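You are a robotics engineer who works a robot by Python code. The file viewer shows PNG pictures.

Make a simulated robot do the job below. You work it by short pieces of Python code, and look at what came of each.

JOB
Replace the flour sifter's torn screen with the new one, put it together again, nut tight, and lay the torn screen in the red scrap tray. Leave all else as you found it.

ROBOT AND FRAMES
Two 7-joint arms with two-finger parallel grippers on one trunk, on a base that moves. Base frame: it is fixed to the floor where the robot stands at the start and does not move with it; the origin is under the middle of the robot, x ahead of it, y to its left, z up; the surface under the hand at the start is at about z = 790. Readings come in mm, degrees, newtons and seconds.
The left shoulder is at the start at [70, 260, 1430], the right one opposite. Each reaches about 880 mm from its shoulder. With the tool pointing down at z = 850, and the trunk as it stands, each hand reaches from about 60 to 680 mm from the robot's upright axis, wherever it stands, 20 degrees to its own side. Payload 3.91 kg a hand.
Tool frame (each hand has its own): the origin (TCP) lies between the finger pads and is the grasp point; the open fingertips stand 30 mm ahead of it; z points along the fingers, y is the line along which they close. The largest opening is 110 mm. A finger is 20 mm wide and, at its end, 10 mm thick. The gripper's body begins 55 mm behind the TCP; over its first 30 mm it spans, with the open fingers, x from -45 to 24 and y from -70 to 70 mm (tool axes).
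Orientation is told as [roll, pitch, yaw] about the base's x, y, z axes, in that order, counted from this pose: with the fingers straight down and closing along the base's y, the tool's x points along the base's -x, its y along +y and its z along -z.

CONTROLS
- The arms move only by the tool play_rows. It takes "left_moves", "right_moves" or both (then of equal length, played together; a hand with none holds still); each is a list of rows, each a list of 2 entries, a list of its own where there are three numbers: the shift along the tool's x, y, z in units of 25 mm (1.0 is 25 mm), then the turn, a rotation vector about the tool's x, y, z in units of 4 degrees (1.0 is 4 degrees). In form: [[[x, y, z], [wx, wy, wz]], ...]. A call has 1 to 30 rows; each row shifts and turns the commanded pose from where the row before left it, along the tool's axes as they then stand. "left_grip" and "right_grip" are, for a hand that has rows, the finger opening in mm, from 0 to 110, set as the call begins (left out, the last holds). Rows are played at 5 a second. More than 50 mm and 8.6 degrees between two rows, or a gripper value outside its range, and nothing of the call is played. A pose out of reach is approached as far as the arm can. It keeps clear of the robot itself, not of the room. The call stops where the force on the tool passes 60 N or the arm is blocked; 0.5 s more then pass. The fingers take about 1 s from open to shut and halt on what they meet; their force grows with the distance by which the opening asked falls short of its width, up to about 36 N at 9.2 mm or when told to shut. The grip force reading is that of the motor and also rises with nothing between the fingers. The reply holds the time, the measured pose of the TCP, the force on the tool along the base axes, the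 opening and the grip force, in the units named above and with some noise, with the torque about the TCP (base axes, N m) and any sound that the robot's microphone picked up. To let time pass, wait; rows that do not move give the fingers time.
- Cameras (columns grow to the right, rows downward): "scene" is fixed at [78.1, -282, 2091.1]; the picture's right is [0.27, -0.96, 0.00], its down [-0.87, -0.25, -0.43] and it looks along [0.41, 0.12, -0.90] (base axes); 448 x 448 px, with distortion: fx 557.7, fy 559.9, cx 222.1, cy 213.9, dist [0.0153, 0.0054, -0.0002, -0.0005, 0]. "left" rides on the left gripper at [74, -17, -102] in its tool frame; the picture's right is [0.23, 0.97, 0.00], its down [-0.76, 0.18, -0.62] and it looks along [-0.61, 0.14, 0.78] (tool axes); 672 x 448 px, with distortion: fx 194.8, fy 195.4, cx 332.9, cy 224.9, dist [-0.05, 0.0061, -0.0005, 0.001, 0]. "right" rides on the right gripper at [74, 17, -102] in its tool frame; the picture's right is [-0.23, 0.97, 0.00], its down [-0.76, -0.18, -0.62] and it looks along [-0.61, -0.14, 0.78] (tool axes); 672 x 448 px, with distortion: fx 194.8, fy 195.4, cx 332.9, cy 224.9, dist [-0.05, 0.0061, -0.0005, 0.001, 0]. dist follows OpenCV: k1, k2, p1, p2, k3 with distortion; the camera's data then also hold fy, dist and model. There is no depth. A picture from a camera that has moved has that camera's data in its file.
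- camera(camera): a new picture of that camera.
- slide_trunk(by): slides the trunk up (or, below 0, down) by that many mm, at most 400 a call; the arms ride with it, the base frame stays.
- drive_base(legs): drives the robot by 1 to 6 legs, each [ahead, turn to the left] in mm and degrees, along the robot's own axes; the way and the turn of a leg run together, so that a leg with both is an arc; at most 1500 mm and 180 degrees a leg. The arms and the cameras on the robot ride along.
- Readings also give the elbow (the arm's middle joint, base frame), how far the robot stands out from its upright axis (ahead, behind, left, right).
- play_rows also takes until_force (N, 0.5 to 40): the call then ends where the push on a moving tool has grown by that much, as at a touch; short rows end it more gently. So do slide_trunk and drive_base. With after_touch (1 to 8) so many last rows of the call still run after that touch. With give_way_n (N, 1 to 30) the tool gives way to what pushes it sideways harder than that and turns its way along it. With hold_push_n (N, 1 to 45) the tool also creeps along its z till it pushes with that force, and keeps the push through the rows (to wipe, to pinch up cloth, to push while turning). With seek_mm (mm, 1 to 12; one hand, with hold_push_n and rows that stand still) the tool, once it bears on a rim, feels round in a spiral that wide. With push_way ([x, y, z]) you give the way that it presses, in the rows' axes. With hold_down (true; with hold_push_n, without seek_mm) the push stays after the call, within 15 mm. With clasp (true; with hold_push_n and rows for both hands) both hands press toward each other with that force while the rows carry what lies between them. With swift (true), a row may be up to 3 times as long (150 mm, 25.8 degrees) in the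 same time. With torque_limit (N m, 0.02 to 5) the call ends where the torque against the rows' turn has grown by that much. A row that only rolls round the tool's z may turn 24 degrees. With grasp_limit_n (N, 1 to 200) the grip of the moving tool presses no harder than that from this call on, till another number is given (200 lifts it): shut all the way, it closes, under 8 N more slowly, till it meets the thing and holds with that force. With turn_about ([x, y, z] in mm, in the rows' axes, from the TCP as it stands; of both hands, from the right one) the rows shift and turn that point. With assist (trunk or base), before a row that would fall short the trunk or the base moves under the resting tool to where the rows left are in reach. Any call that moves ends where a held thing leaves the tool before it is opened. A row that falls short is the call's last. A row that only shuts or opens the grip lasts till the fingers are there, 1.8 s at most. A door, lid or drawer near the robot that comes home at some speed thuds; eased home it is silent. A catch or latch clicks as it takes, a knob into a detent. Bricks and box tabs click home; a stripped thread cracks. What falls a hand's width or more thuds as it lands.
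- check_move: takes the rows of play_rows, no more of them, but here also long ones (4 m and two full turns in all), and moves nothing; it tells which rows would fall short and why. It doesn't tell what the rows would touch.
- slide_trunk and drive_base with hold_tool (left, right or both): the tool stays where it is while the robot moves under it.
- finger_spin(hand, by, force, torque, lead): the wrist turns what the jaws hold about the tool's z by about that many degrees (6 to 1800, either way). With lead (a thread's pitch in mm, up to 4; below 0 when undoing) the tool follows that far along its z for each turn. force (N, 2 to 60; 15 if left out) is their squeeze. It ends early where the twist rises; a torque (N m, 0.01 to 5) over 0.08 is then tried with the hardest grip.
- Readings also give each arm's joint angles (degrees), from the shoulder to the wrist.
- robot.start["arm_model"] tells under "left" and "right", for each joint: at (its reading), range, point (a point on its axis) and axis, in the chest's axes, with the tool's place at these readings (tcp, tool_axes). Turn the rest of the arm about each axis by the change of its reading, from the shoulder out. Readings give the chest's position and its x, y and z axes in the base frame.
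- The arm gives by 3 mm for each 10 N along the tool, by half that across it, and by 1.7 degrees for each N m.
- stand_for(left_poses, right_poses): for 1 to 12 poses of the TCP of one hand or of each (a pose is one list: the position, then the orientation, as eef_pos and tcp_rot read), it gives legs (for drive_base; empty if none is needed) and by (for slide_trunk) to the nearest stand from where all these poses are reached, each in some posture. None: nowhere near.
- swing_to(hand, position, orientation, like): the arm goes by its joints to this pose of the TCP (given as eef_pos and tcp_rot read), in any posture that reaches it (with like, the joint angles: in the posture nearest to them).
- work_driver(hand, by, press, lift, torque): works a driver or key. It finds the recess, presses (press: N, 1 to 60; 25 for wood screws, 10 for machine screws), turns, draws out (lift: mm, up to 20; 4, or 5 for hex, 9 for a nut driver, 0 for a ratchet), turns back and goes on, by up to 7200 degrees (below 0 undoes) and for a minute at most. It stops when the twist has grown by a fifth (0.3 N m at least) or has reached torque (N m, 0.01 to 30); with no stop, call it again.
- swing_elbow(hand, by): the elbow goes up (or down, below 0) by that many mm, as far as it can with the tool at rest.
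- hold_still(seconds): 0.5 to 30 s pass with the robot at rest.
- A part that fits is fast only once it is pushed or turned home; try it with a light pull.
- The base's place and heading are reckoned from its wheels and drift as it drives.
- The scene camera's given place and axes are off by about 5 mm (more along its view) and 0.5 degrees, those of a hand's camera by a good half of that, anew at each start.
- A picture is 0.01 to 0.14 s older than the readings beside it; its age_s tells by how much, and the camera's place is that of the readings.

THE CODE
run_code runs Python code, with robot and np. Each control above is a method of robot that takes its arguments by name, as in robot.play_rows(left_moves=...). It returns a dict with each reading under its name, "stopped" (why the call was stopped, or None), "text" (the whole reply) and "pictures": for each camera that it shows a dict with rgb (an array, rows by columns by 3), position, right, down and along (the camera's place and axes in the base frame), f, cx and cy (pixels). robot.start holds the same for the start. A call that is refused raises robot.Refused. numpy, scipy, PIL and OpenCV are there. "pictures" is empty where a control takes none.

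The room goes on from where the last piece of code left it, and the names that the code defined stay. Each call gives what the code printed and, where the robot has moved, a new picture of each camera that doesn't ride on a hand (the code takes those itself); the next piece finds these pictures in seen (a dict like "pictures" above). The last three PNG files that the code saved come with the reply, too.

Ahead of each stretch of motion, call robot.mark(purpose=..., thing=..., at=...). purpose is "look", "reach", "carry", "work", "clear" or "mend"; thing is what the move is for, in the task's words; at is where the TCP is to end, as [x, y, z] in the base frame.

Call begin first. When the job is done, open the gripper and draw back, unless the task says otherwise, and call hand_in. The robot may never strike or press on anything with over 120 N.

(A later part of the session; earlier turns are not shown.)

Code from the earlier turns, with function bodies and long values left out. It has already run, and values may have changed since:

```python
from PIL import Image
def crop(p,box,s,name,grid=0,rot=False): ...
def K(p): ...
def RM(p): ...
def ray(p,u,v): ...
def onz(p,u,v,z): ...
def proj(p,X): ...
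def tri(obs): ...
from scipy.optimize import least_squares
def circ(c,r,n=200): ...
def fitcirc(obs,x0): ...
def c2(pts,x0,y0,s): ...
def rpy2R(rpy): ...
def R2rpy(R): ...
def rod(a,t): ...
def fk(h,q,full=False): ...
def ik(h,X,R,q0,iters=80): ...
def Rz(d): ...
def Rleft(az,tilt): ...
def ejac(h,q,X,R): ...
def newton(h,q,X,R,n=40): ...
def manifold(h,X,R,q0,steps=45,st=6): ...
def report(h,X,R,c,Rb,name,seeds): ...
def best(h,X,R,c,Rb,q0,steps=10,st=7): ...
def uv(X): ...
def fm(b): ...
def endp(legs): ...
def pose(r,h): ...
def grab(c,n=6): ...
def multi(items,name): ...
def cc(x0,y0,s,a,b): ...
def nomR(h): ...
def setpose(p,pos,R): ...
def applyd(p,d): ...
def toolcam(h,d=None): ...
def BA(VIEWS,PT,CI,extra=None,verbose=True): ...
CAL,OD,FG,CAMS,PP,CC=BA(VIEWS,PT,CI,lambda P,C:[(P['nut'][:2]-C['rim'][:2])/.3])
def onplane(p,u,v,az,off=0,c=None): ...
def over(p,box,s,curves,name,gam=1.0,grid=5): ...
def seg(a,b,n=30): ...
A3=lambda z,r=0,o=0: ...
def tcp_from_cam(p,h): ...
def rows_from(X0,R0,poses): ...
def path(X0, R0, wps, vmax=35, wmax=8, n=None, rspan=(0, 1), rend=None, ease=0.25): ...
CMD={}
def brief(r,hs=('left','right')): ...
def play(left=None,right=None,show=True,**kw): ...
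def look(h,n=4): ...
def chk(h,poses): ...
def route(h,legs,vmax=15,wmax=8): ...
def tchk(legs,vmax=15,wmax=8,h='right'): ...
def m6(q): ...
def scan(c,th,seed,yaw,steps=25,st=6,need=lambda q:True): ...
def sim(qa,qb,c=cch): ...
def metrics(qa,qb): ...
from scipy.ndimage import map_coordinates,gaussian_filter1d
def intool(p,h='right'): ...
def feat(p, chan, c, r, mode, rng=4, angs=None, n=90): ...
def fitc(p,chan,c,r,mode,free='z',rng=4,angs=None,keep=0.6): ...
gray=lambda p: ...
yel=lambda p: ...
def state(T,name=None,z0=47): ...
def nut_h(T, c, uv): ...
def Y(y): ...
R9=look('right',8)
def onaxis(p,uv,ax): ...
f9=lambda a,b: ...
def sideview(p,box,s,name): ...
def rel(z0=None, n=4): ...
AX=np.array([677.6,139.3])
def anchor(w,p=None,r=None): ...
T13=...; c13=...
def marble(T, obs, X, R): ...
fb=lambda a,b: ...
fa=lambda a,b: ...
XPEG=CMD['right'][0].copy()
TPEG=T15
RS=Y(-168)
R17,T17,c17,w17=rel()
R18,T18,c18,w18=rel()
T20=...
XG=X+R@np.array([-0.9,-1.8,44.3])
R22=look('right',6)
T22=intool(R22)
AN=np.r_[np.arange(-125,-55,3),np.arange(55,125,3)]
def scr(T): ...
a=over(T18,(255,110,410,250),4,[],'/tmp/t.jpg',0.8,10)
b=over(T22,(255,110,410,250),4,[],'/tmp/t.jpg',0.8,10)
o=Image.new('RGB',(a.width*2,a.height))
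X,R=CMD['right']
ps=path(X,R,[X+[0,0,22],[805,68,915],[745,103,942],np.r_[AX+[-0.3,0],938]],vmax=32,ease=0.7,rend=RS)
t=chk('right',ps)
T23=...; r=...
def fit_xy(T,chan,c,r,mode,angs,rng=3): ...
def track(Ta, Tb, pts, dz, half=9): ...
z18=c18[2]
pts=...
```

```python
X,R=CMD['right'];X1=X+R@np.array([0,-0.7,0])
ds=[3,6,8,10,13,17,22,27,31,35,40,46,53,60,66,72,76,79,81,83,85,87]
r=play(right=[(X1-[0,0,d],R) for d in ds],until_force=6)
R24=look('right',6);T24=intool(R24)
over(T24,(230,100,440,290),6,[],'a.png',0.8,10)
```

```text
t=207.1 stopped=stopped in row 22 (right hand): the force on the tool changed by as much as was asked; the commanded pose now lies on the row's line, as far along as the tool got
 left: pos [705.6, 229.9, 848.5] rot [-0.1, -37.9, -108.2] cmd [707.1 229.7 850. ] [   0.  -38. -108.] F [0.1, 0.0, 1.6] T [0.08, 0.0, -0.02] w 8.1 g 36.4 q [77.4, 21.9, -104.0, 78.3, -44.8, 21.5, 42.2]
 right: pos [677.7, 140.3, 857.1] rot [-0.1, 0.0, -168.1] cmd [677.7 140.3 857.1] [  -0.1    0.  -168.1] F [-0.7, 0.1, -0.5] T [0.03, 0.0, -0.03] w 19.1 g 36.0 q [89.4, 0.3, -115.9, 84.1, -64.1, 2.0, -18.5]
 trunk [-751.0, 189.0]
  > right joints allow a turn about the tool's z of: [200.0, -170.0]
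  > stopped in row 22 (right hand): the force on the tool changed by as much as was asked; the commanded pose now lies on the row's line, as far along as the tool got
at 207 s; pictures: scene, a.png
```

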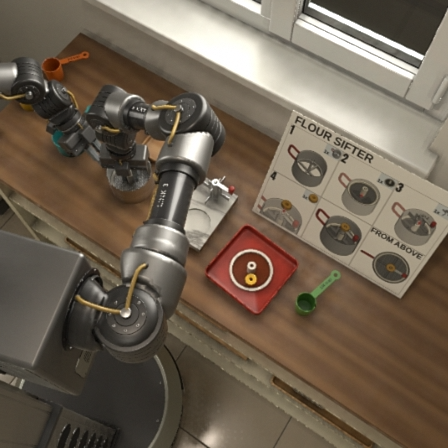

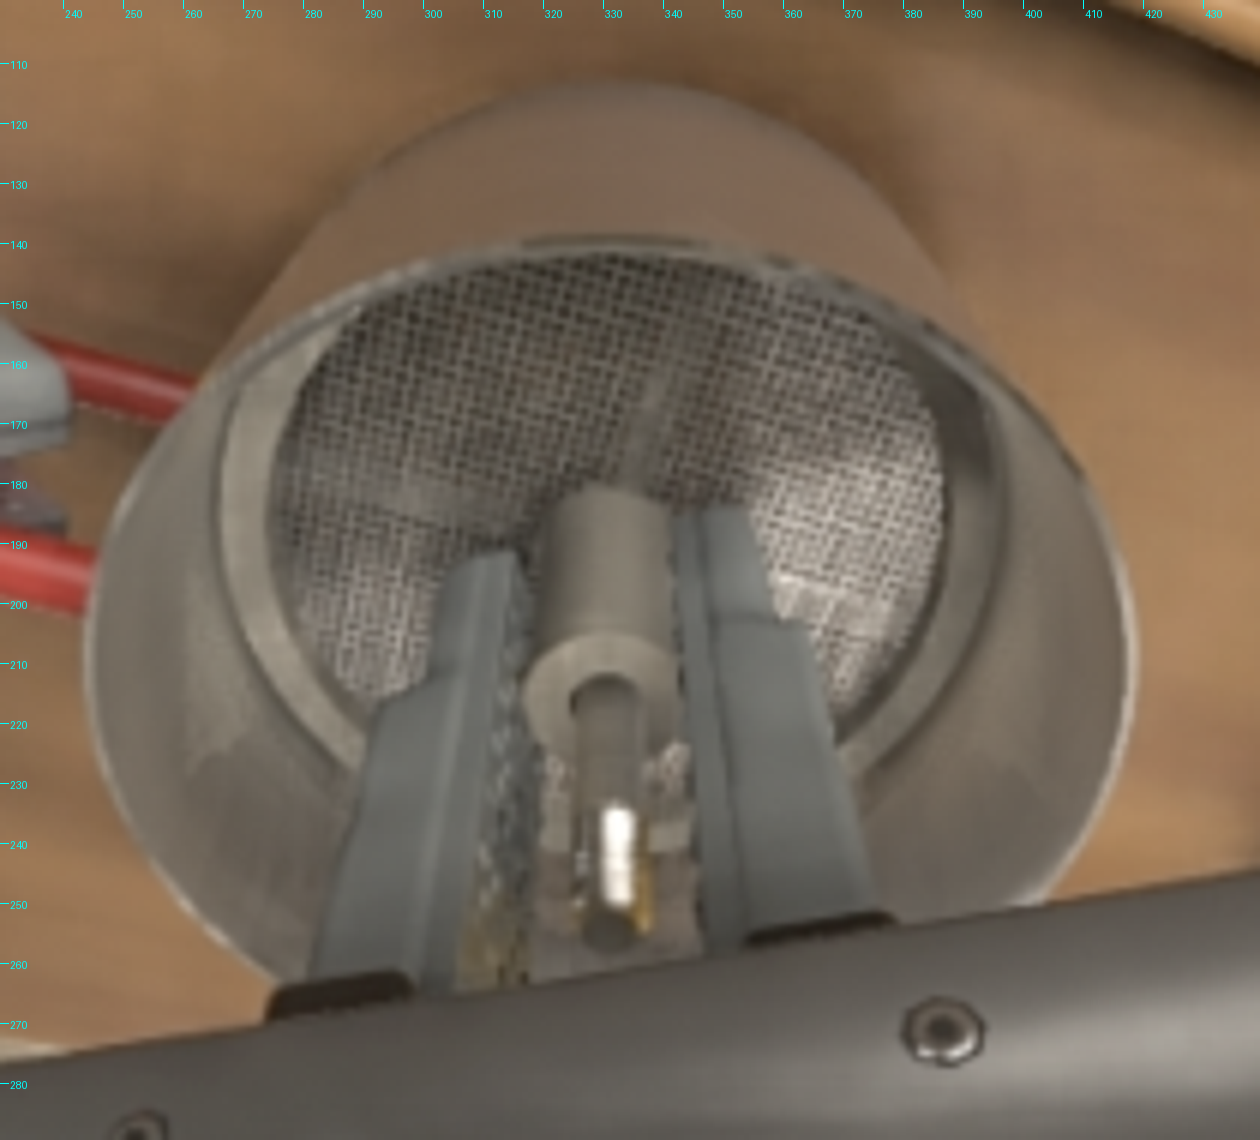

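```python
c24=fitc(T24,gray(T24),[-0.5,0,-3.5],55.9,'ridge',keep=0.5,rng=4);print('rim',c24,'before',c17)
if abs(c24[0][2]+3.8)<1.5:
    X,R=CMD['right']
    robot.mark(purpose='clear',thing='new screen',at=[float(v) for v in X+[0,0,66]])
    r=play(right=[(X,R)],right_grip=32,show=False);print(r['right_grip_width'],r['right_ft_force'])
    r=play(right=path(X,R,[X+[0,0,66]],n=4,ease=0.4,rend=RS),show=False)
    R25,T25,c25,w25=rel()
    over(T25,(250,100,420,270),7,[(circ(c25,55.9,100),'lime'),(circ(c25+[0,0,14],10.2,40),'cyan'),(circ(c25-[0,0,24.5],3.5,20),'red')],'a.png',0.8,10)
    robot.mark(purpose='reach',thing='agitator',at=[float(v) for v in XPEG])
    ps=path(*CMD['right'],[[683,85,935],XPEG+[-3,28,40],XPEG+[0,0,24]],rend=Y(-108),vmax=38,ease=0.5,rspan=(0,0.85))
    t=chk('right',ps);print(len(ps),t)
    if t.startswith('every'):
        r=play(right=ps)
        R26=look('right',6);T26=intool(R26)
        over(T26,(290,150,375,245),11,[(circ([1.0,-0.4,18.4+24],8.8,30),'cyan')],'b.png',0.8,5);crop(R26,(130,50,520,300),3,'c.png',20)
```

```text
rim (array([-0.7 ,  0.  , -4.04]), 55.9, 0.05859668279547492, 45) before [-1.25 -0.68 -2.7 ]
32.2 [0.3, 0.0, -0.4]
rim in tool [-0.11 -1.45 61.75] res 0.09 -> in cmd frame [677.29 141.69 861.35]
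12 every row is in reach
t=212.1 stopped=None
 left: pos [705.8, 230.0, 848.5] rot [-0.1, -37.9, -108.2] cmd [707.1 229.7 850. ] [   0.  -38. -108.] F [-0.1, 0.2, 0.4] T [0.09, -0.06, 0.05] w 8.1 g 35.7 q [77.0, 21.7, -104.3, 77.7, -44.5, 21.6, 41.7]
 right: pos [699.3, -82.7, 916.2] rot [0.1, -0.2, -108.1] cmd [698.3 -82.1 917.7] [   0.    0. -108.] F [0.5, -0.8, 0.2] T [0.0, -0.03, 0.02] w 32.2 g 0.1 q [102.3, 28.4, -126.3, 99.1, -58.6, 6.0, -93.9]
 trunk [-751.0, 189.0]
  > right joints allow a turn about the tool's z of: [270.0, -80.0]
at 212 s; pictures: scene, a.png, b.png, c.png
```

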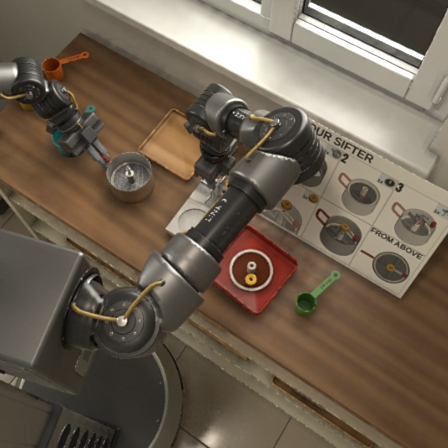

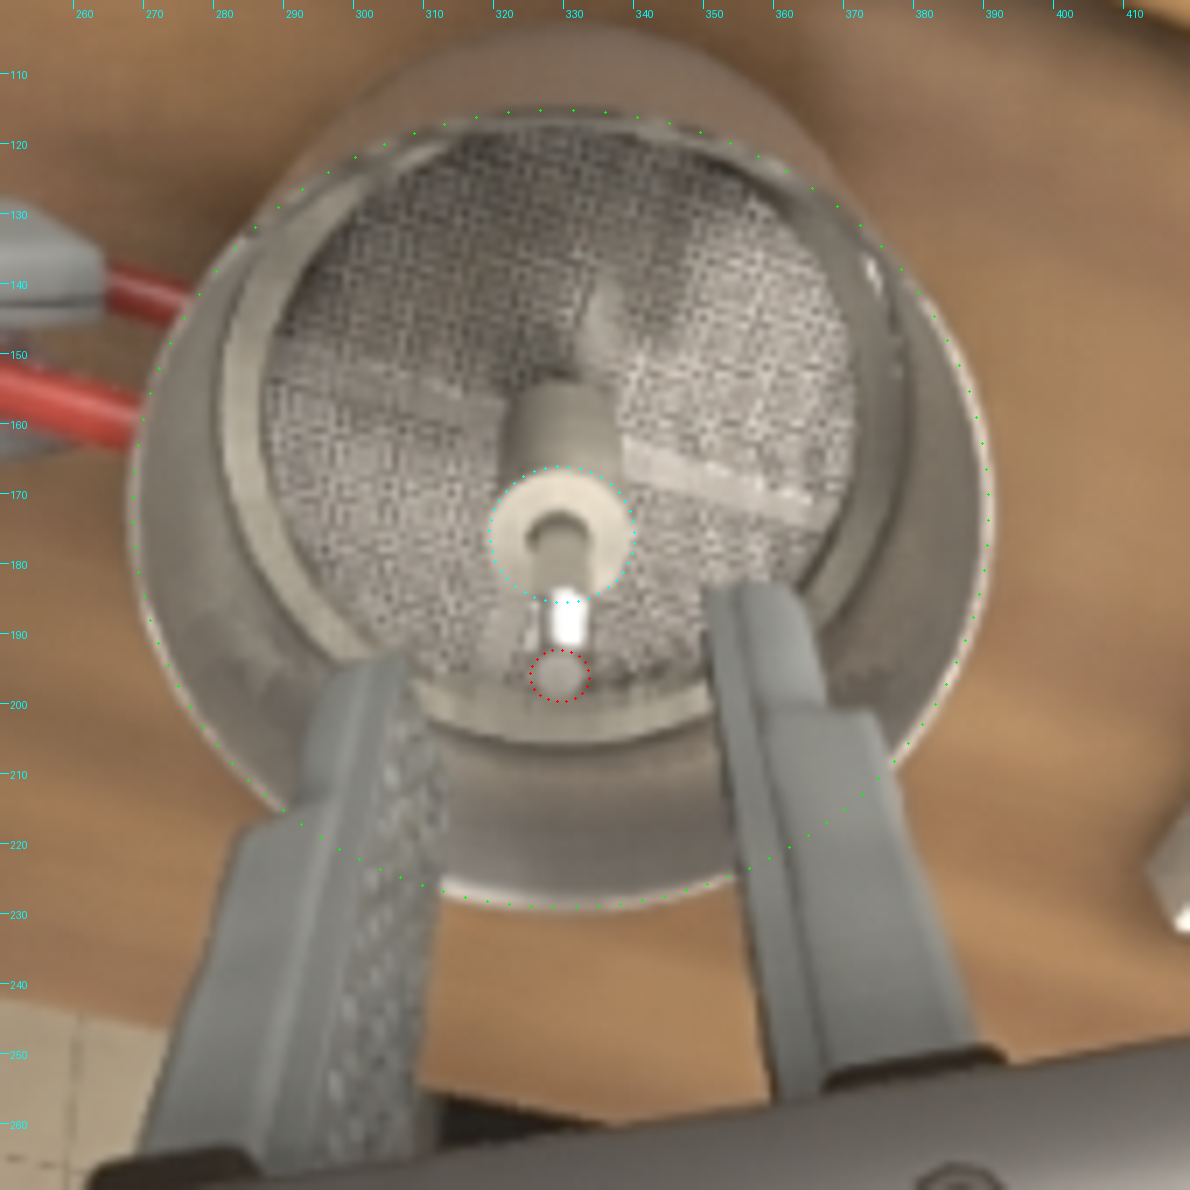

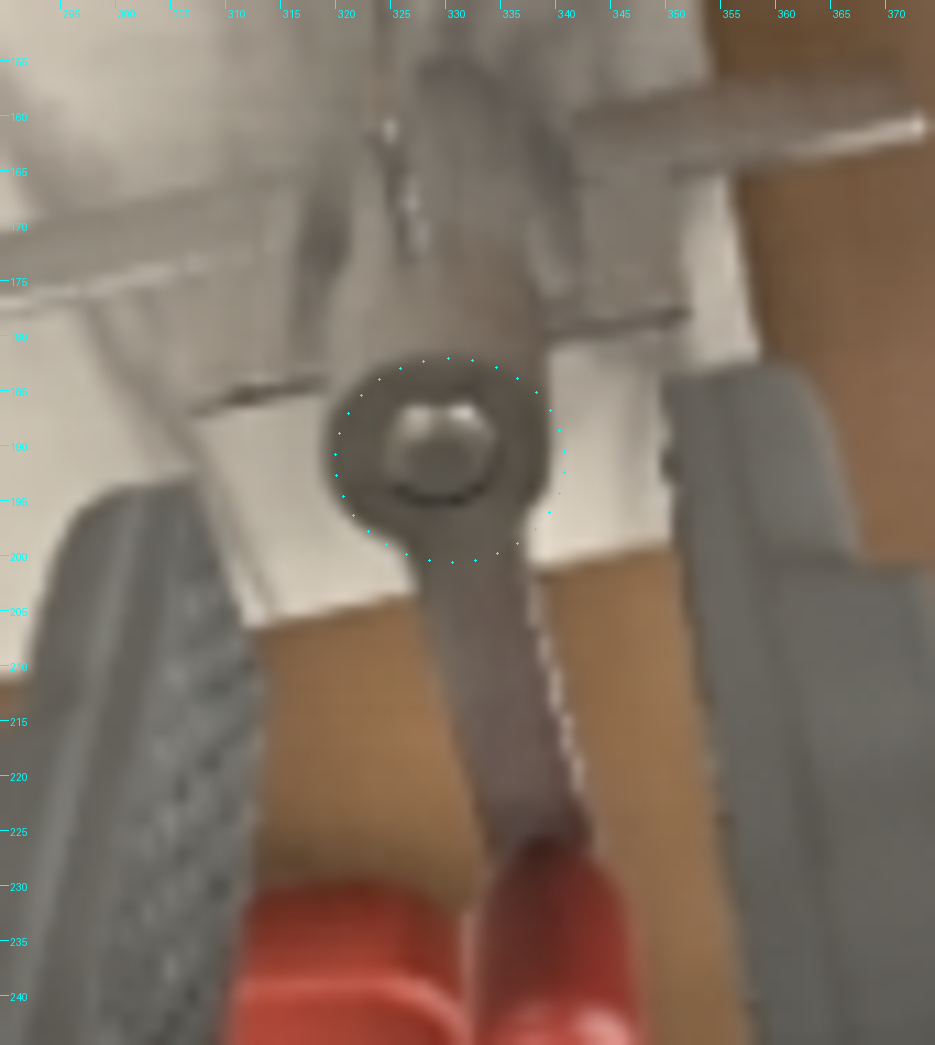

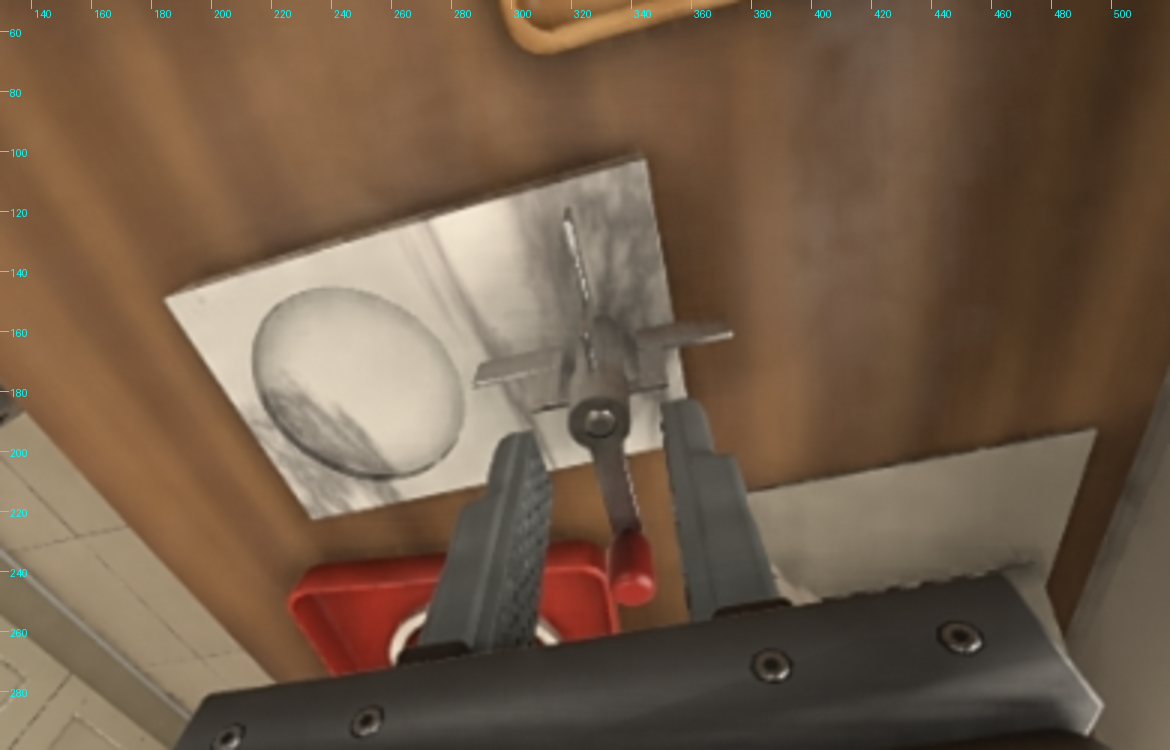

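```python
fb=lambda a,b:cc(130,50,3,a,b)
X,R=CMD['right']
s1,e1=marble(TPEG,{'c1':fb(655,174),'c3':fb(128,326),'c4':fb(294,556)},XPEG,R)
s2,e2=marble(T26,{'c1':fb(646,159),'c3':fb(164,299),'c4':fb(312,520)},X,R)
print(s1,e1,s2,e2,'shift',s2-s1)
h=fitc(T26,gray(T26),[1.5,-1.2,41.5],8.8,'out_bright',free='r',rng=2,angs=np.r_[np.arange(-130,130,5)],keep=0.8);print(h)
d=s2[:3]-s1[:3];XG=XPEG+d
print(XG,R.T@(XG-X))
```

```text
[-1.38  1.35  1.41  0.42] [-0.11  0.24 -0.47 -0.33  0.76  0.05] [-1.87  3.08  1.96  0.41] [-0.08  0.16 -0.29 -0.24  0.47  0.07] shift [-0.48  1.72  0.55 -0.01]
(array([ 2.11, -1.08, 41.5 ]), np.float64(8.701709794926735), 0.08479689761082021, 41)
[697.82 -80.38 894.25] [ 1.49 -0.99 23.45]
at 212 s; pictures: none, as the robot has not moved
```

```python
X,R=CMD['right'];XG=X+R@np.array([1.3,-0.8,23.2])
r=play(right=path(X,R,[XG+[0,0,10],XG],n=4,ease=0.5),right_grip=26,until_force=4,show=False);print(r['stopped'],r['right_eef_pos'])
if not r['stopped']:
    r=play(right=[CMD['right']],right_grip=0)
    if 15<r['right_grip_width']<20:
        robot.mark(purpose='carry',thing='agitator',at=[float(AX[0]),float(AX[1]),889])
        X0=CMD['right'][0].copy()
        r=play(right=path(*CMD['right'],[X0+[0,0,36]],n=5,ease=0.2),until_force=8,show=False);print(r['stopped'],r['right_eef_pos'],r['right_ft_force'])
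        if not r['stopped']:
            X0=CMD['right'][0].copy()
            ps=path(*CMD['right'],[X0+[0,0,32]],n=2,ease=0)
            ps+=path(*ps[-1],[[696,-55,972],[682,95,972],np.r_[AX+[-0.5,0.3],968]],vmax=38,ease=0.7)
            t=chk('right',ps);print(len(ps),t)
            r=play(right=ps)
            R27,T27,c27,w27=rel(n=6)
            print('before',c13)
            a=over(T13,(270,100,400,250),5,[],'/tmp/t.jpg',0.8,10);b=over(T27,(270,100,400,250),5,[(circ(c27-[0,0,24.5],3.5,20),'red')],'/tmp/t.jpg',0.8,10)
            o=Image.new('RGB',(a.width*2,a.height));o.paste(a,(0,0));o.paste(b,(a.width,0));o.save('a.png')
```

```text
None [698.4, -81.7, 893.1]
t=214.0 stopped=None
 left: pos [705.8, 229.9, 848.5] rot [0.0, -37.8, -108.3] cmd [707.1 229.7 850. ] [   0.  -38. -108.] F [-0.2, -0.1, 0.8] T [0.1, 0.01, 0.04] w 8.1 g 36.1 q [77.0, 21.7, -104.3, 77.7, -44.5, 21.5, 41.8]
 right: pos [698.4, -82.0, 893.1] rot [0.0, -0.2, -108.1] cmd [697.9 -80.6 894.5] [   0.    0. -108.] F [0.4, -0.1, -0.4] T [0.01, 0.0, -0.01] w 17.2 g 36.0 q [99.4, 27.7, -126.7, 97.3, -57.2, 4.3, -94.6]
 trunk [-756.0, 184.0]
  > right joints allow a turn about the tool's z of: [270.0, -80.0]
None [697.8, -82.0, 928.7] [-0.5, 0.2, -0.6]
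11 every row is in reach
t=218.7 stopped=None
 left: pos [705.7, 230.1, 848.5] rot [0.0, -37.8, -108.3] cmd [707.1 229.7 850. ] [   0.  -38. -108.] F [0.5, 0.4, 1.1] T [0.06, 0.12, 0.03] w 8.1 g 35.9 q [77.5, 22.0, -104.0, 78.4, -44.8, 21.5, 42.2]
 right: pos [676.5, 139.2, 966.5] rot [0.0, -0.2, -108.1] cmd [677.1 139.6 968. ] [   0.    0. -108.] F [-0.2, 1.3, -1.0] T [0.01, 0.01, 0.01] w 17.2 g 36.2 q [104.2, 1.4, -114.6, 93.0, -65.3, 12.9, -71.5]
 trunk [-750.0, 190.0]
  > right joints allow a turn about the tool's z of: [250.0, -110.0]
rim in tool [  0.53  -0.18 106.62] res 0.09 -> in cmd frame [677.09 140.16 861.38]
before [  0.25  -0.67 109.03]
at 219 s; pictures: scene, a.png
```

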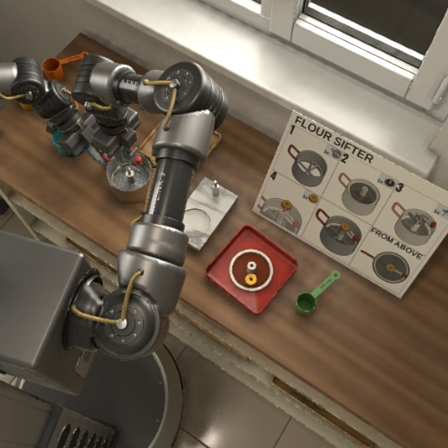

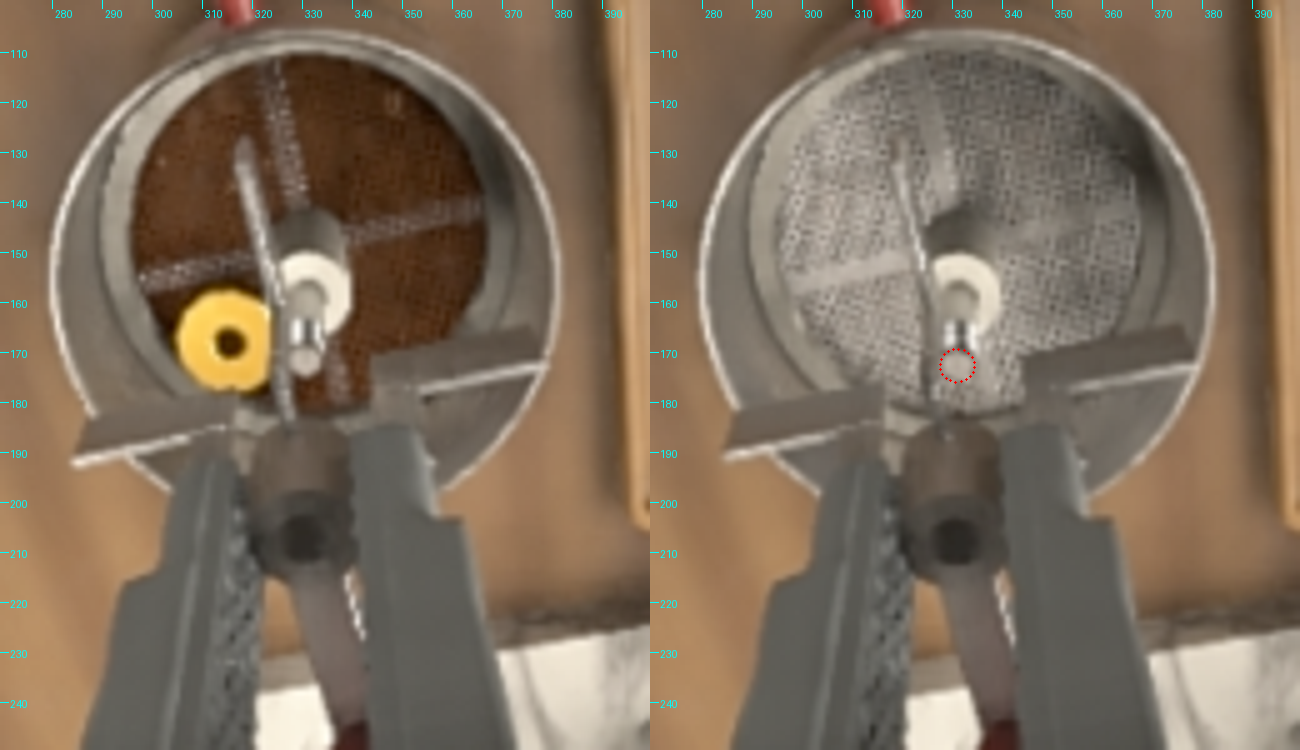

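```python
def hub(T): return fitc(T,gray(T),[1.1,-0.4,18.4],4.3,'out_bright',free='r',rng=2,keep=0.8)
print('bore before',hub(T13),'now',hub(T27))
X,R=CMD['right'];X1=X+R@np.array([0.1,0.3,36])
r=play(right=path(X,R,[X1],n=4,ease=0.6),show=False)
R28,T28,c28,w28=rel()
db=hub(T27)[0]-hub(T13)[0];des=np.array([1.05,-0.5])+db[:2]
d=c28[:2]-des;print('shift',d)
X,R=CMD['right'];X1=X+R@np.r_[d,0];depth=c28[2]-28.0;print('to go',depth)
ds=[2,4,6,8,11,15,20,25,30,34,37,39,41,43,45,47]
r=play(right=[(X1-[0,0,k],R) for k in ds],until_force=6)
R29,T29,c29,w29=rel()
over(T29,(250,100,420,270),7,[(circ(c29,55.9,100),'lime')],'a.png',0.8,10)
```

```text
bore before (array([ 1.  , -0.12, 18.4 ]), np.float64(4.235322004533732), 0.09022017309452623, 72) now (array([ 0.4 , -0.22, 18.4 ]), np.float64(4.15240207535184), 0.08953869172698958, 72)
rim in tool [ 0.6  -1.09 70.53] res 0.08 -> in cmd frame [676.56 140.51 861.47]
shift [ 0.15 -0.49]
to go 42.53380144319247
t=223.6 stopped=stopped in row 16 (right hand): the force on the tool changed by as much as was asked; the commanded pose now lies on the row's line, as far along as the tool got
 left: pos [705.7, 230.2, 848.5] rot [-0.1, -37.9, -108.3] cmd [707.1 229.7 850. ] [   0.  -38. -108.] F [0.5, 0.1, 0.3] T [0.12, -0.03, 0.01] w 8.1 g 35.9 q [77.5, 22.0, -104.0, 78.4, -44.8, 21.5, 42.2]
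 right: pos [676.9, 138.4, 889.0] rot [0.0, -0.3, -108.1] cmd [676.9 138.4 889. ] [   0.    -0.3 -108.1] F [0.6, -0.7, 1.3] T [-0.1, 0.02, 0.04] w 17.2 g 36.4 q [95.7, -0.2, -118.9, 88.2, -61.5, 6.6, -74.2]
 trunk [-751.0, 189.0]
  > right joints allow a turn about the tool's z of: [250.0, -110.0]
  > stopped in row 16 (right hand): the force on the tool changed by as much as was asked; the commanded pose now lies on the row's line, as far along as the tool got
rim in tool [ 0.51 -0.29 28.43] res 0.05 -> in cmd frame [676.73 138.83 860.57]
at 224 s; pictures: scene, a.png
```

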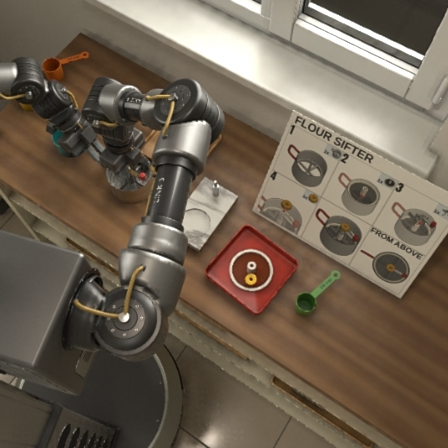

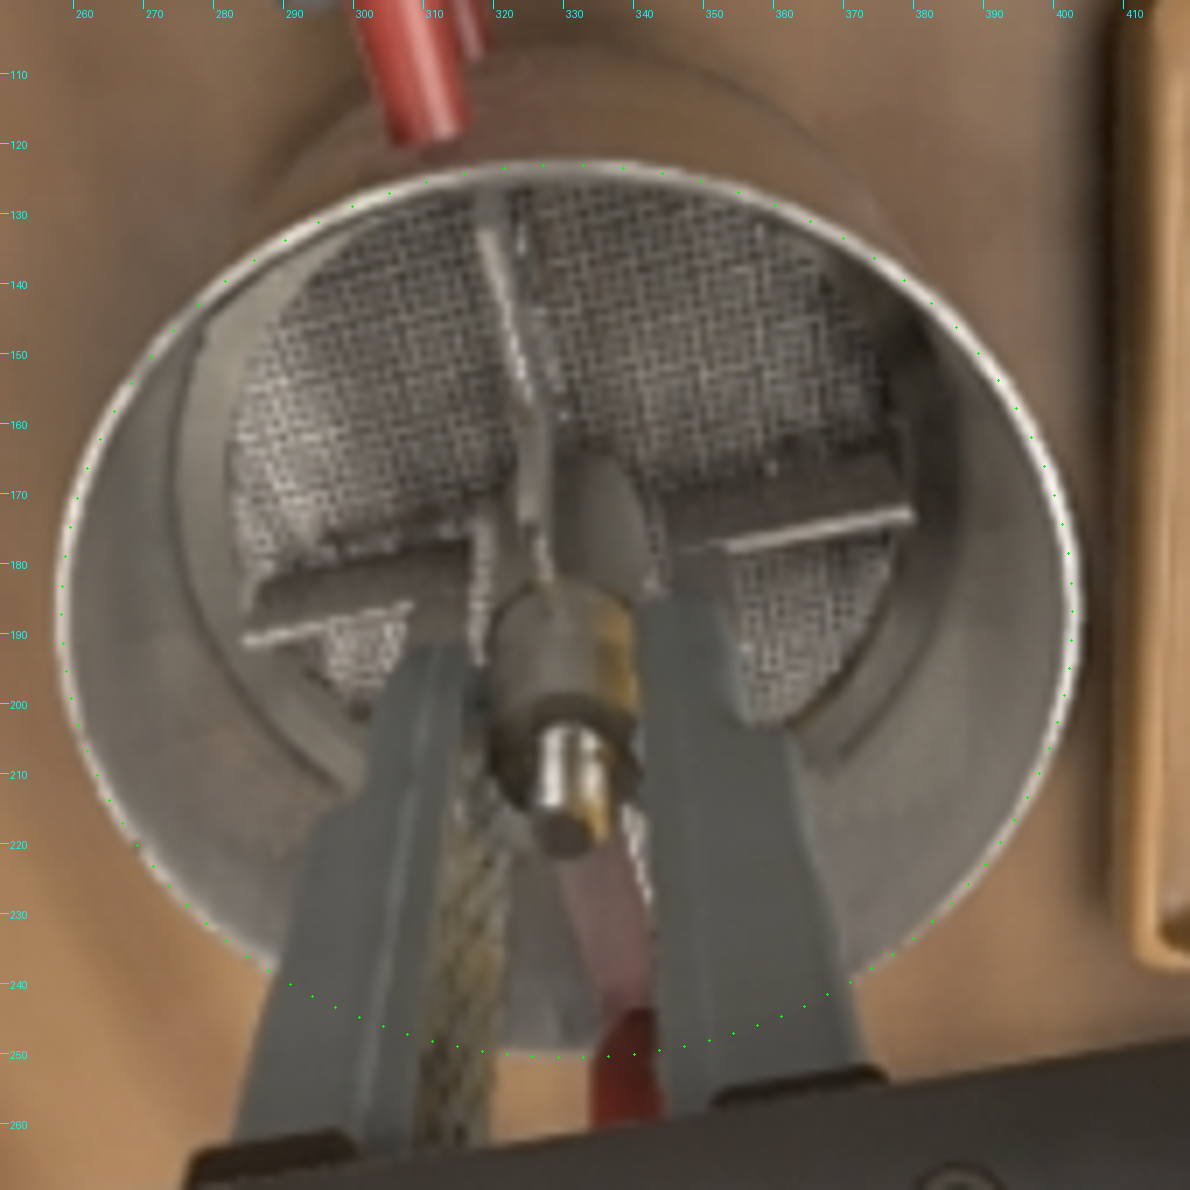

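```python
X20=np.array([529.3,-220.3,871.8])
def nutfit(T,g,angs=None,rng=4):
    ch=T['rgb'][...,1].astype(float)-0.6*T['rgb'][...,2]
    pts,st=feat(T,ch,g,13.7,'out_dark',rng,angs,n=120);return pts,st
fa=lambda a,b:cc(240,100,7,a,b)
for z in (60,62.5,65):
    g=onz(T20,*fa(677,752),z);ch=T20['rgb'][...,1].astype(float)-0.6*T20['rgb'][...,2]
    print(z,g,fitc(T20,ch,g,13.7,'out_dark',free='r',rng=3,angs=np.arange(40,300,4),keep=0.8))
# flats from the picture taken just after it fell
g=np.array([652.1,133.0,827]);pts,st=feat(R9,yel(R9),g,13.8,'out_dark',3,n=144)
P=np.array([onz(R9,u,v,827) for u,v in pts]);ok=st>np.quantile(st,.25)
s=least_squares(lambda x:(np.hypot(P[:,0]-x[0],P[:,1]-x[1])-x[2])[ok],[652,133,14],loss='cauchy',f_scale=.3);an=np.arctan2(P[:,1]-s.x[1],P[:,0]-s.x[0])[ok]
z12=(s.fun*np.exp(12j*an)).mean();print(s.x,'vertex azimuth',np.degrees(np.angle(z12))/12,abs(z12))
Sx=setpose(grab('scene'),CAMS['S']['position'],RM(CAMS['S']));crop(Sx,(220,240,285,300),16,'a.png',5)
over(T20,(315,185,357,225),24,[],'b.png',0.8,5)
```

```text
60 [-26.46  -0.93  60.  ] (array([-26.28,  -0.96,  60.  ]), np.float64(13.331801025075027), 0.20509175985929762, 52)
62.5 [-28.08  -1.23  62.5 ] (array([-27.91,  -1.26,  62.5 ]), np.float64(13.53568109053927), 0.20929317006825165, 52)
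65 [-29.7   -1.52  65.  ] (array([-29.52,  -1.56,  65.  ]), np.float64(13.739000450635809), 0.21234979330279113, 52)
[652.15 133.04  14.12] vertex azimuth -7.347312975231568 0.04973613461715677
at 224 s; pictures: a.png, b.png
```

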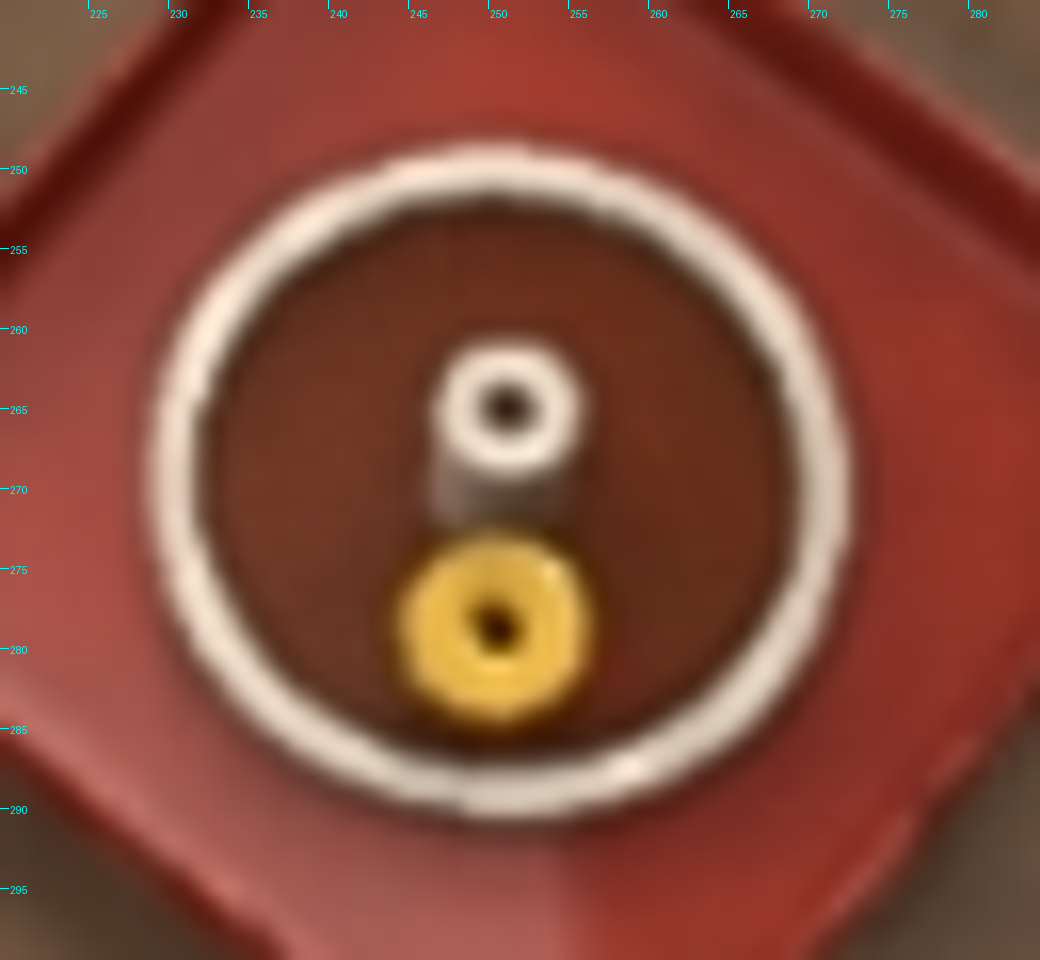

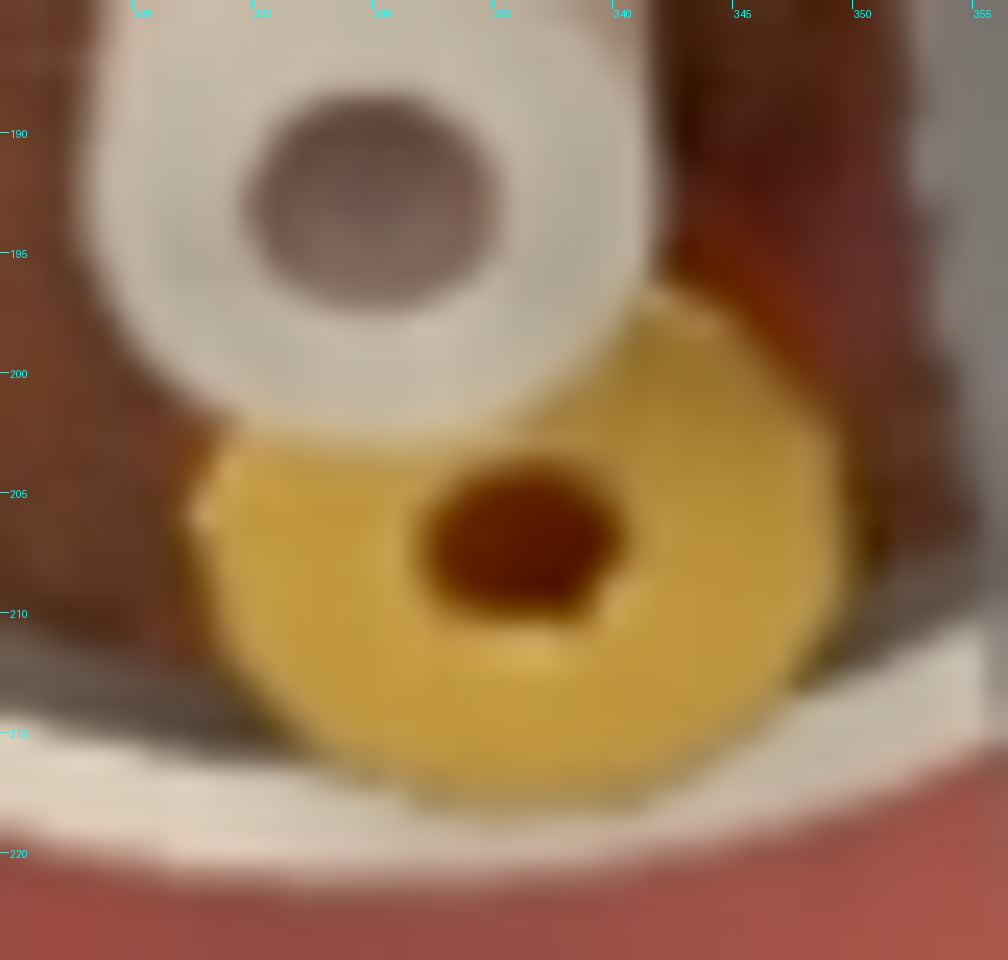

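```python
X,R=CMD['right']
robot.mark(purpose='clear',thing='agitator',at=[float(v) for v in X+[0,0,42]])
r=play(right=[(X,R)],right_grip=32,show=False);print(r['right_grip_width'],r['right_ft_force'])
r=play(right=path(X,R,[X+[0,0,43]],n=3,ease=0.2,rend=Y(-108)),show=False)
R30,T30,c30,w30=rel()
NT=X20+RS@np.array([-27.9,-1.0,62.5]);print(NT)
robot.mark(purpose='mend',thing='nut',at=[float(NT[0]),float(NT[1]),float(NT[2]+21.5)])
ps=path(*CMD['right'],[[645,75,938],[560,-100,922],np.r_[NT[:2]+[6,18],885],np.r_[NT[:2],868]],rend=Y(-172),vmax=42,ease=0.6,rspan=(0.05,0.9))
t=chk('right',ps+[(np.r_[NT[:2],828],Y(-172))]);print(len(ps),t)
if t.startswith('every'):
    r=play(right=ps,right_grip=38)
    R31=look('right',6);T31=intool(R31);over(T31,(260,110,400,240),9,[],'a.png',0.8,5)
    over(T30,(250,100,420,270),7,[(circ(c30,55.9,100),'lime'),(circ(c30-[0,0,9.7],9,40),'cyan'),(circ(c30-[0,0,24.5],3.5,20),'red')],'b.png',0.7,10)
```

```text
32.0 [0.6, -0.2, -0.9]
rim in tool [ 0.21  0.45 71.22] res 0.07 -> in cmd frame [677.4  138.46 860.78]
[ 501.8  -225.12  809.3 ]
14 every row is in reach
t=228.6 stopped=None
 left: pos [705.6, 229.8, 848.5] rot [0.0, -37.8, -108.3] cmd [707.1 229.7 850. ] [   0.  -38. -108.] F [-0.1, 0.4, 1.5] T [0.1, -0.06, 0.0] w 8.1 g 36.1 q [78.0, 22.2, -103.7, 79.2, -45.2, 21.4, 42.7]
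 right: pos [504.5, -225.2, 866.6] rot [-0.4, 0.1, -171.9] cmd [ 501.8 -225.1  868. ] [   0.    0. -172.] F [-0.1, 0.3, -0.2] T [-0.02, 0.01, -0.01] w 37.9 g 0.1 q [95.8, 65.2, -125.2, 130.0, -64.3, -16.6, -38.8]
 trunk [-751.0, 189.0]
  > right joints allow a turn about the tool's z of: [210.0, -130.0]
at 229 s; pictures: scene, a.png, b.png
```

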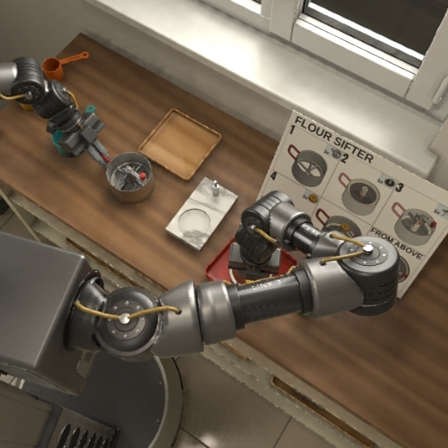

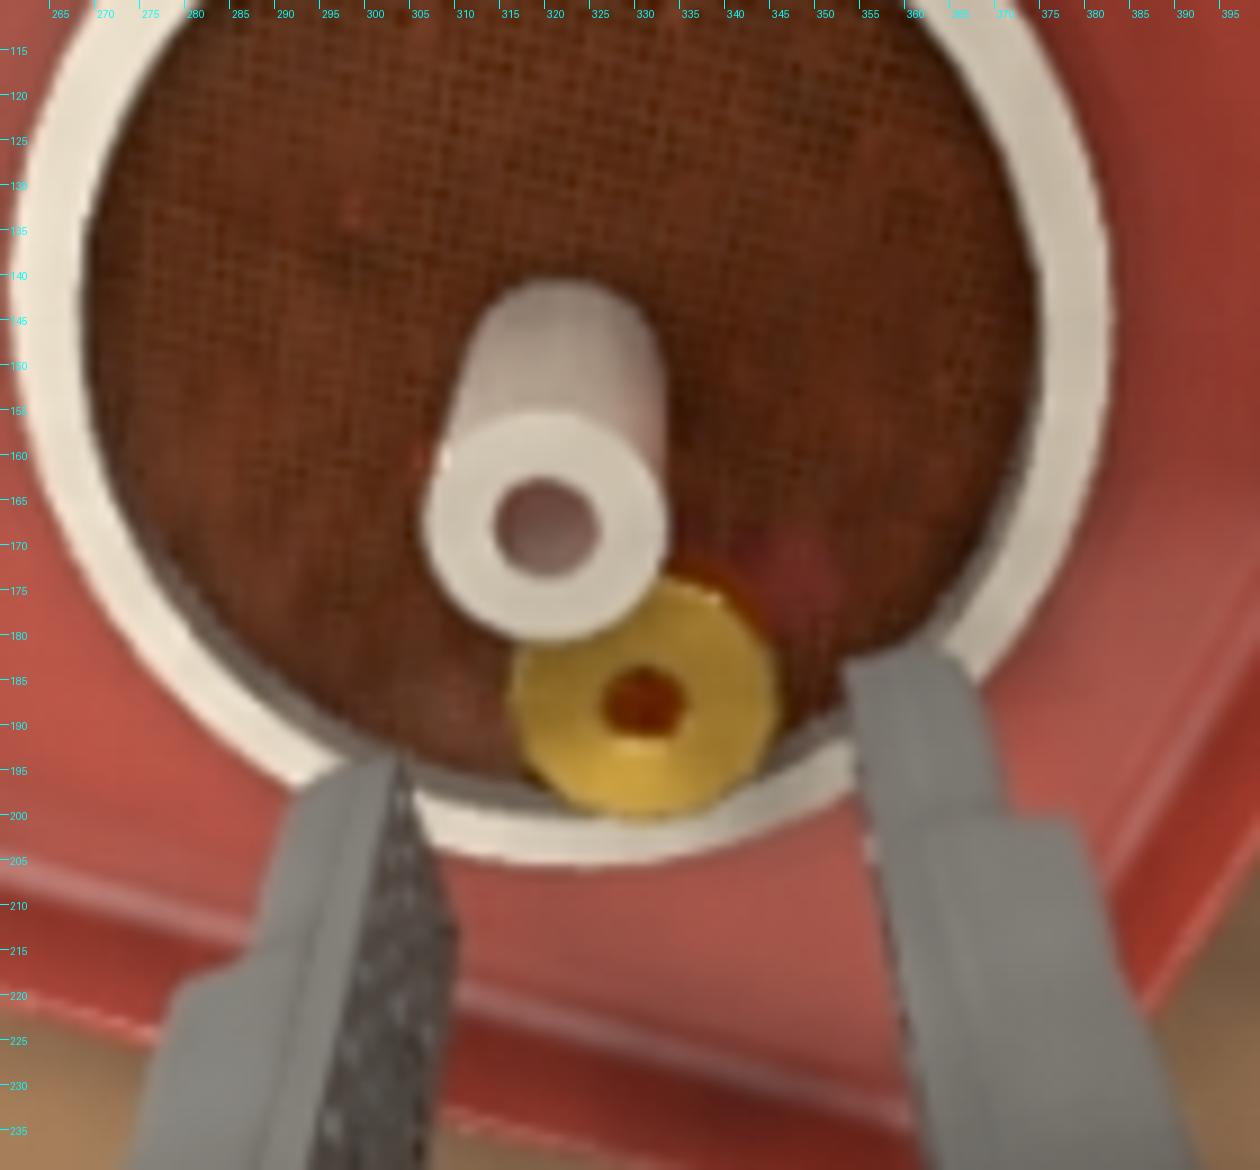

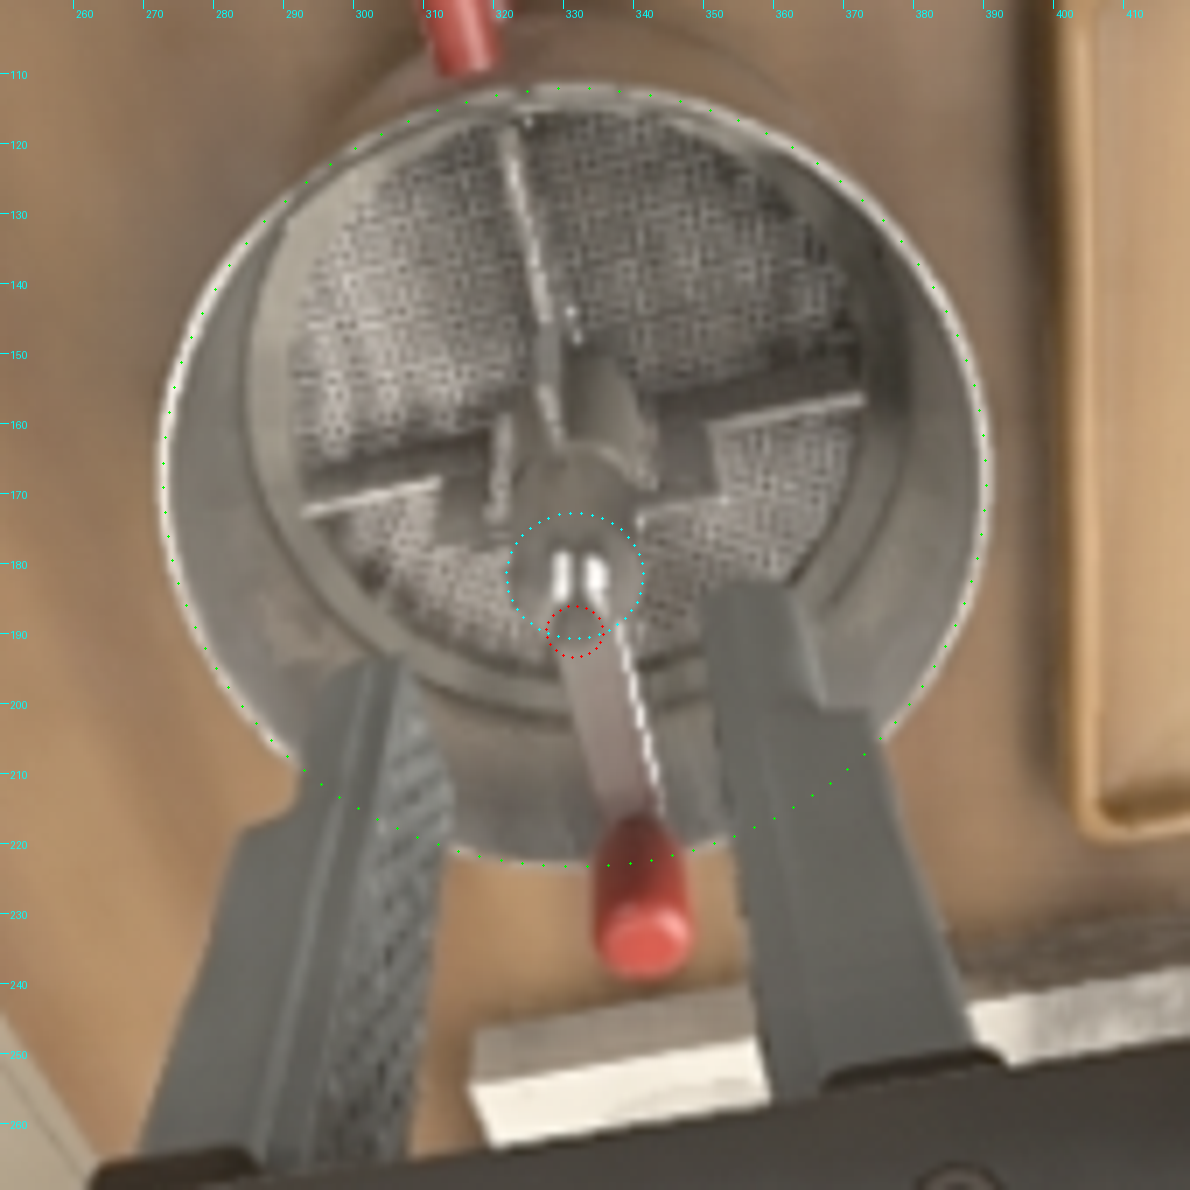

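```python
g=onz(T31,*cc(260,110,9,546,527),39.5)+[0,0,29.5]
sc=fitc(T31,gray(T31),g,53.5,'out_dark',free='z',rng=5,angs=np.r_[np.arange(-125,-60,3),np.arange(55,115,3),np.arange(165,200,3)],keep=0.9);print('screen',sc)
print('bore',[fitc(T31,gray(T31),[sc[0][0],sc[0][1],sc[0][2]-h],4.5,'out_bright',free='r',rng=3,keep=0.9)[:2] for h in (29.5,)])
ch=T31['rgb'][...,1].astype(float)-0.6*T31['rgb'][...,2]
Rw=Y(-171.9)
ss=fitc(Sx,gray(Sx),[530,-221,798.3],50.4,'ridge',free='r',rng=3,keep=0.9);print('scene ring',ss)
for h in (8,10,12,14):
    z=sc[0][2]-h;g=onz(T31,*cc(260,110,9,643,703),z)
    n=fitc(T31,ch,g,13.7,'out_dark',free='r',rng=3,angs=np.arange(20,290,4),keep=0.8)
    chs=Sx['rgb'][...,1].astype(float)-0.6*Sx['rgb'][...,2]
    m=fitc(Sx,chs,onz(Sx,250.3,278.7,798.3+h),14,'out_dark',free='r',rng=2,keep=0.9)
    print(h,n[0],round(n[1],2),'rel hand',(Rw@(n[0]-sc[0]))[:2],'rel scene',(m[0]-ss[0])[:2],'hole',(onz(Sx,250.5,278.5,798.3+h)-ss[0])[:2])
```

```text
screen (array([24.05, -2.86, 69.45]), 53.5, 0.07496844769386257, 48)
bore [(array([23.71, -3.21, 39.95]), np.float64(4.492699577793515))]
scene ring (array([ 529.76, -220.49,  798.3 ]), np.float64(49.74702049894548), 0.25767271690487803, 81)
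8 [-4.96 -1.37 61.45] 13.89 rel hand [-28.51  -5.56] rel scene [-26.31  -5.55] hole [-25.65  -5.55]
10 [-3.95 -1.13 59.45] 13.72 rel hand [-27.47  -5.66] rel scene [-27.01  -5.62] hole [-26.32  -5.63]
12 [-2.92 -0.89 57.45] 13.55 rel hand [-26.42  -5.75] rel scene [-27.67  -5.7 ] hole [-27.    -5.71]
14 [-1.9  -0.65 55.45] 13.38 rel hand [-25.37  -5.85] rel scene [-28.36  -5.79] hole [-27.67  -5.79]
at 229 s; pictures: none, as the robot has not moved
```

```python
X,R=CMD['right'];XG=X+R@np.array([-3.3,-0.6,37.7])
r=play(right=path(X,R,[XG+[0,0,17],XG],n=6,ease=0.5),right_grip=35,until_force=3)
R32=look('right',6);T32=intool(R32)
def nutpos(T,z,r=13.7,angs=None):
    ch=T['rgb'][...,1].astype(float)-0.6*T['rgb'][...,2]
    return fitc(T,ch,[0,-0.4,z],r,'out_dark',free='r',rng=3,angs=np.arange(95,265,4) if angs is None else angs,keep=0.85)
sc=fitc(T32,gray(T32),[27.3,-2.3,31.7],53.5,'out_dark',free='z',rng=5,angs=np.r_[np.arange(-125,-60,3),np.arange(55,115,3),np.arange(170,195,3)],keep=0.9);print('screen',sc)
print('nut',nutpos(T32,sc[0][2]-10.8))
over(T32,(270,140,390,250),10,[(circ([0,-0.4,21],13.7,50),'cyan')],'a.png',0.8,5)
```

```text
t=230.8 stopped=stopped in row 6 (right hand): the force on the tool changed by as much as was asked; the commanded pose now lies on the row's line, as far along as the tool got
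 left: pos [705.4, 230.2, 848.3] rot [0.0, -37.8, -108.3] cmd [707.1 229.7 850. ] [   0.  -38. -108.] F [-0.1, 0.1, 0.9] T [0.13, -0.07, -0.05] w 8.1 g 36.3 q [77.9, 22.2, -103.7, 79.1, -45.3, 21.4, 42.6]
 right: pos [498.9, -224.5, 831.5] rot [-0.4, 0.1, -171.8] cmd [ 498.9 -224.5  831.5] [  -0.4    0.1 -171.8] F [-0.6, -0.3, 0.3] T [-0.03, -0.01, -0.02] w 34.9 g 0.3 q [87.1, 64.7, -122.2, 126.8, -61.2, -20.9, -42.1]
 trunk [-745.0, 195.0]
  > right joints allow a turn about the tool's z of: [210.0, -130.0]
  > stopped in row 6 (right hand): the force on the tool changed by as much as was asked; the commanded pose now lies on the row's line, as far along as the tool got
screen (array([29.7 , -1.4 , 34.45]), 53.5, 0.022775759021861575, 45)
nut (array([ 2.74,  0.31, 23.65]), np.float64(14.037954923404142), 0.10986089272717603, 36)
at 231 s; pictures: scene, a.png
```

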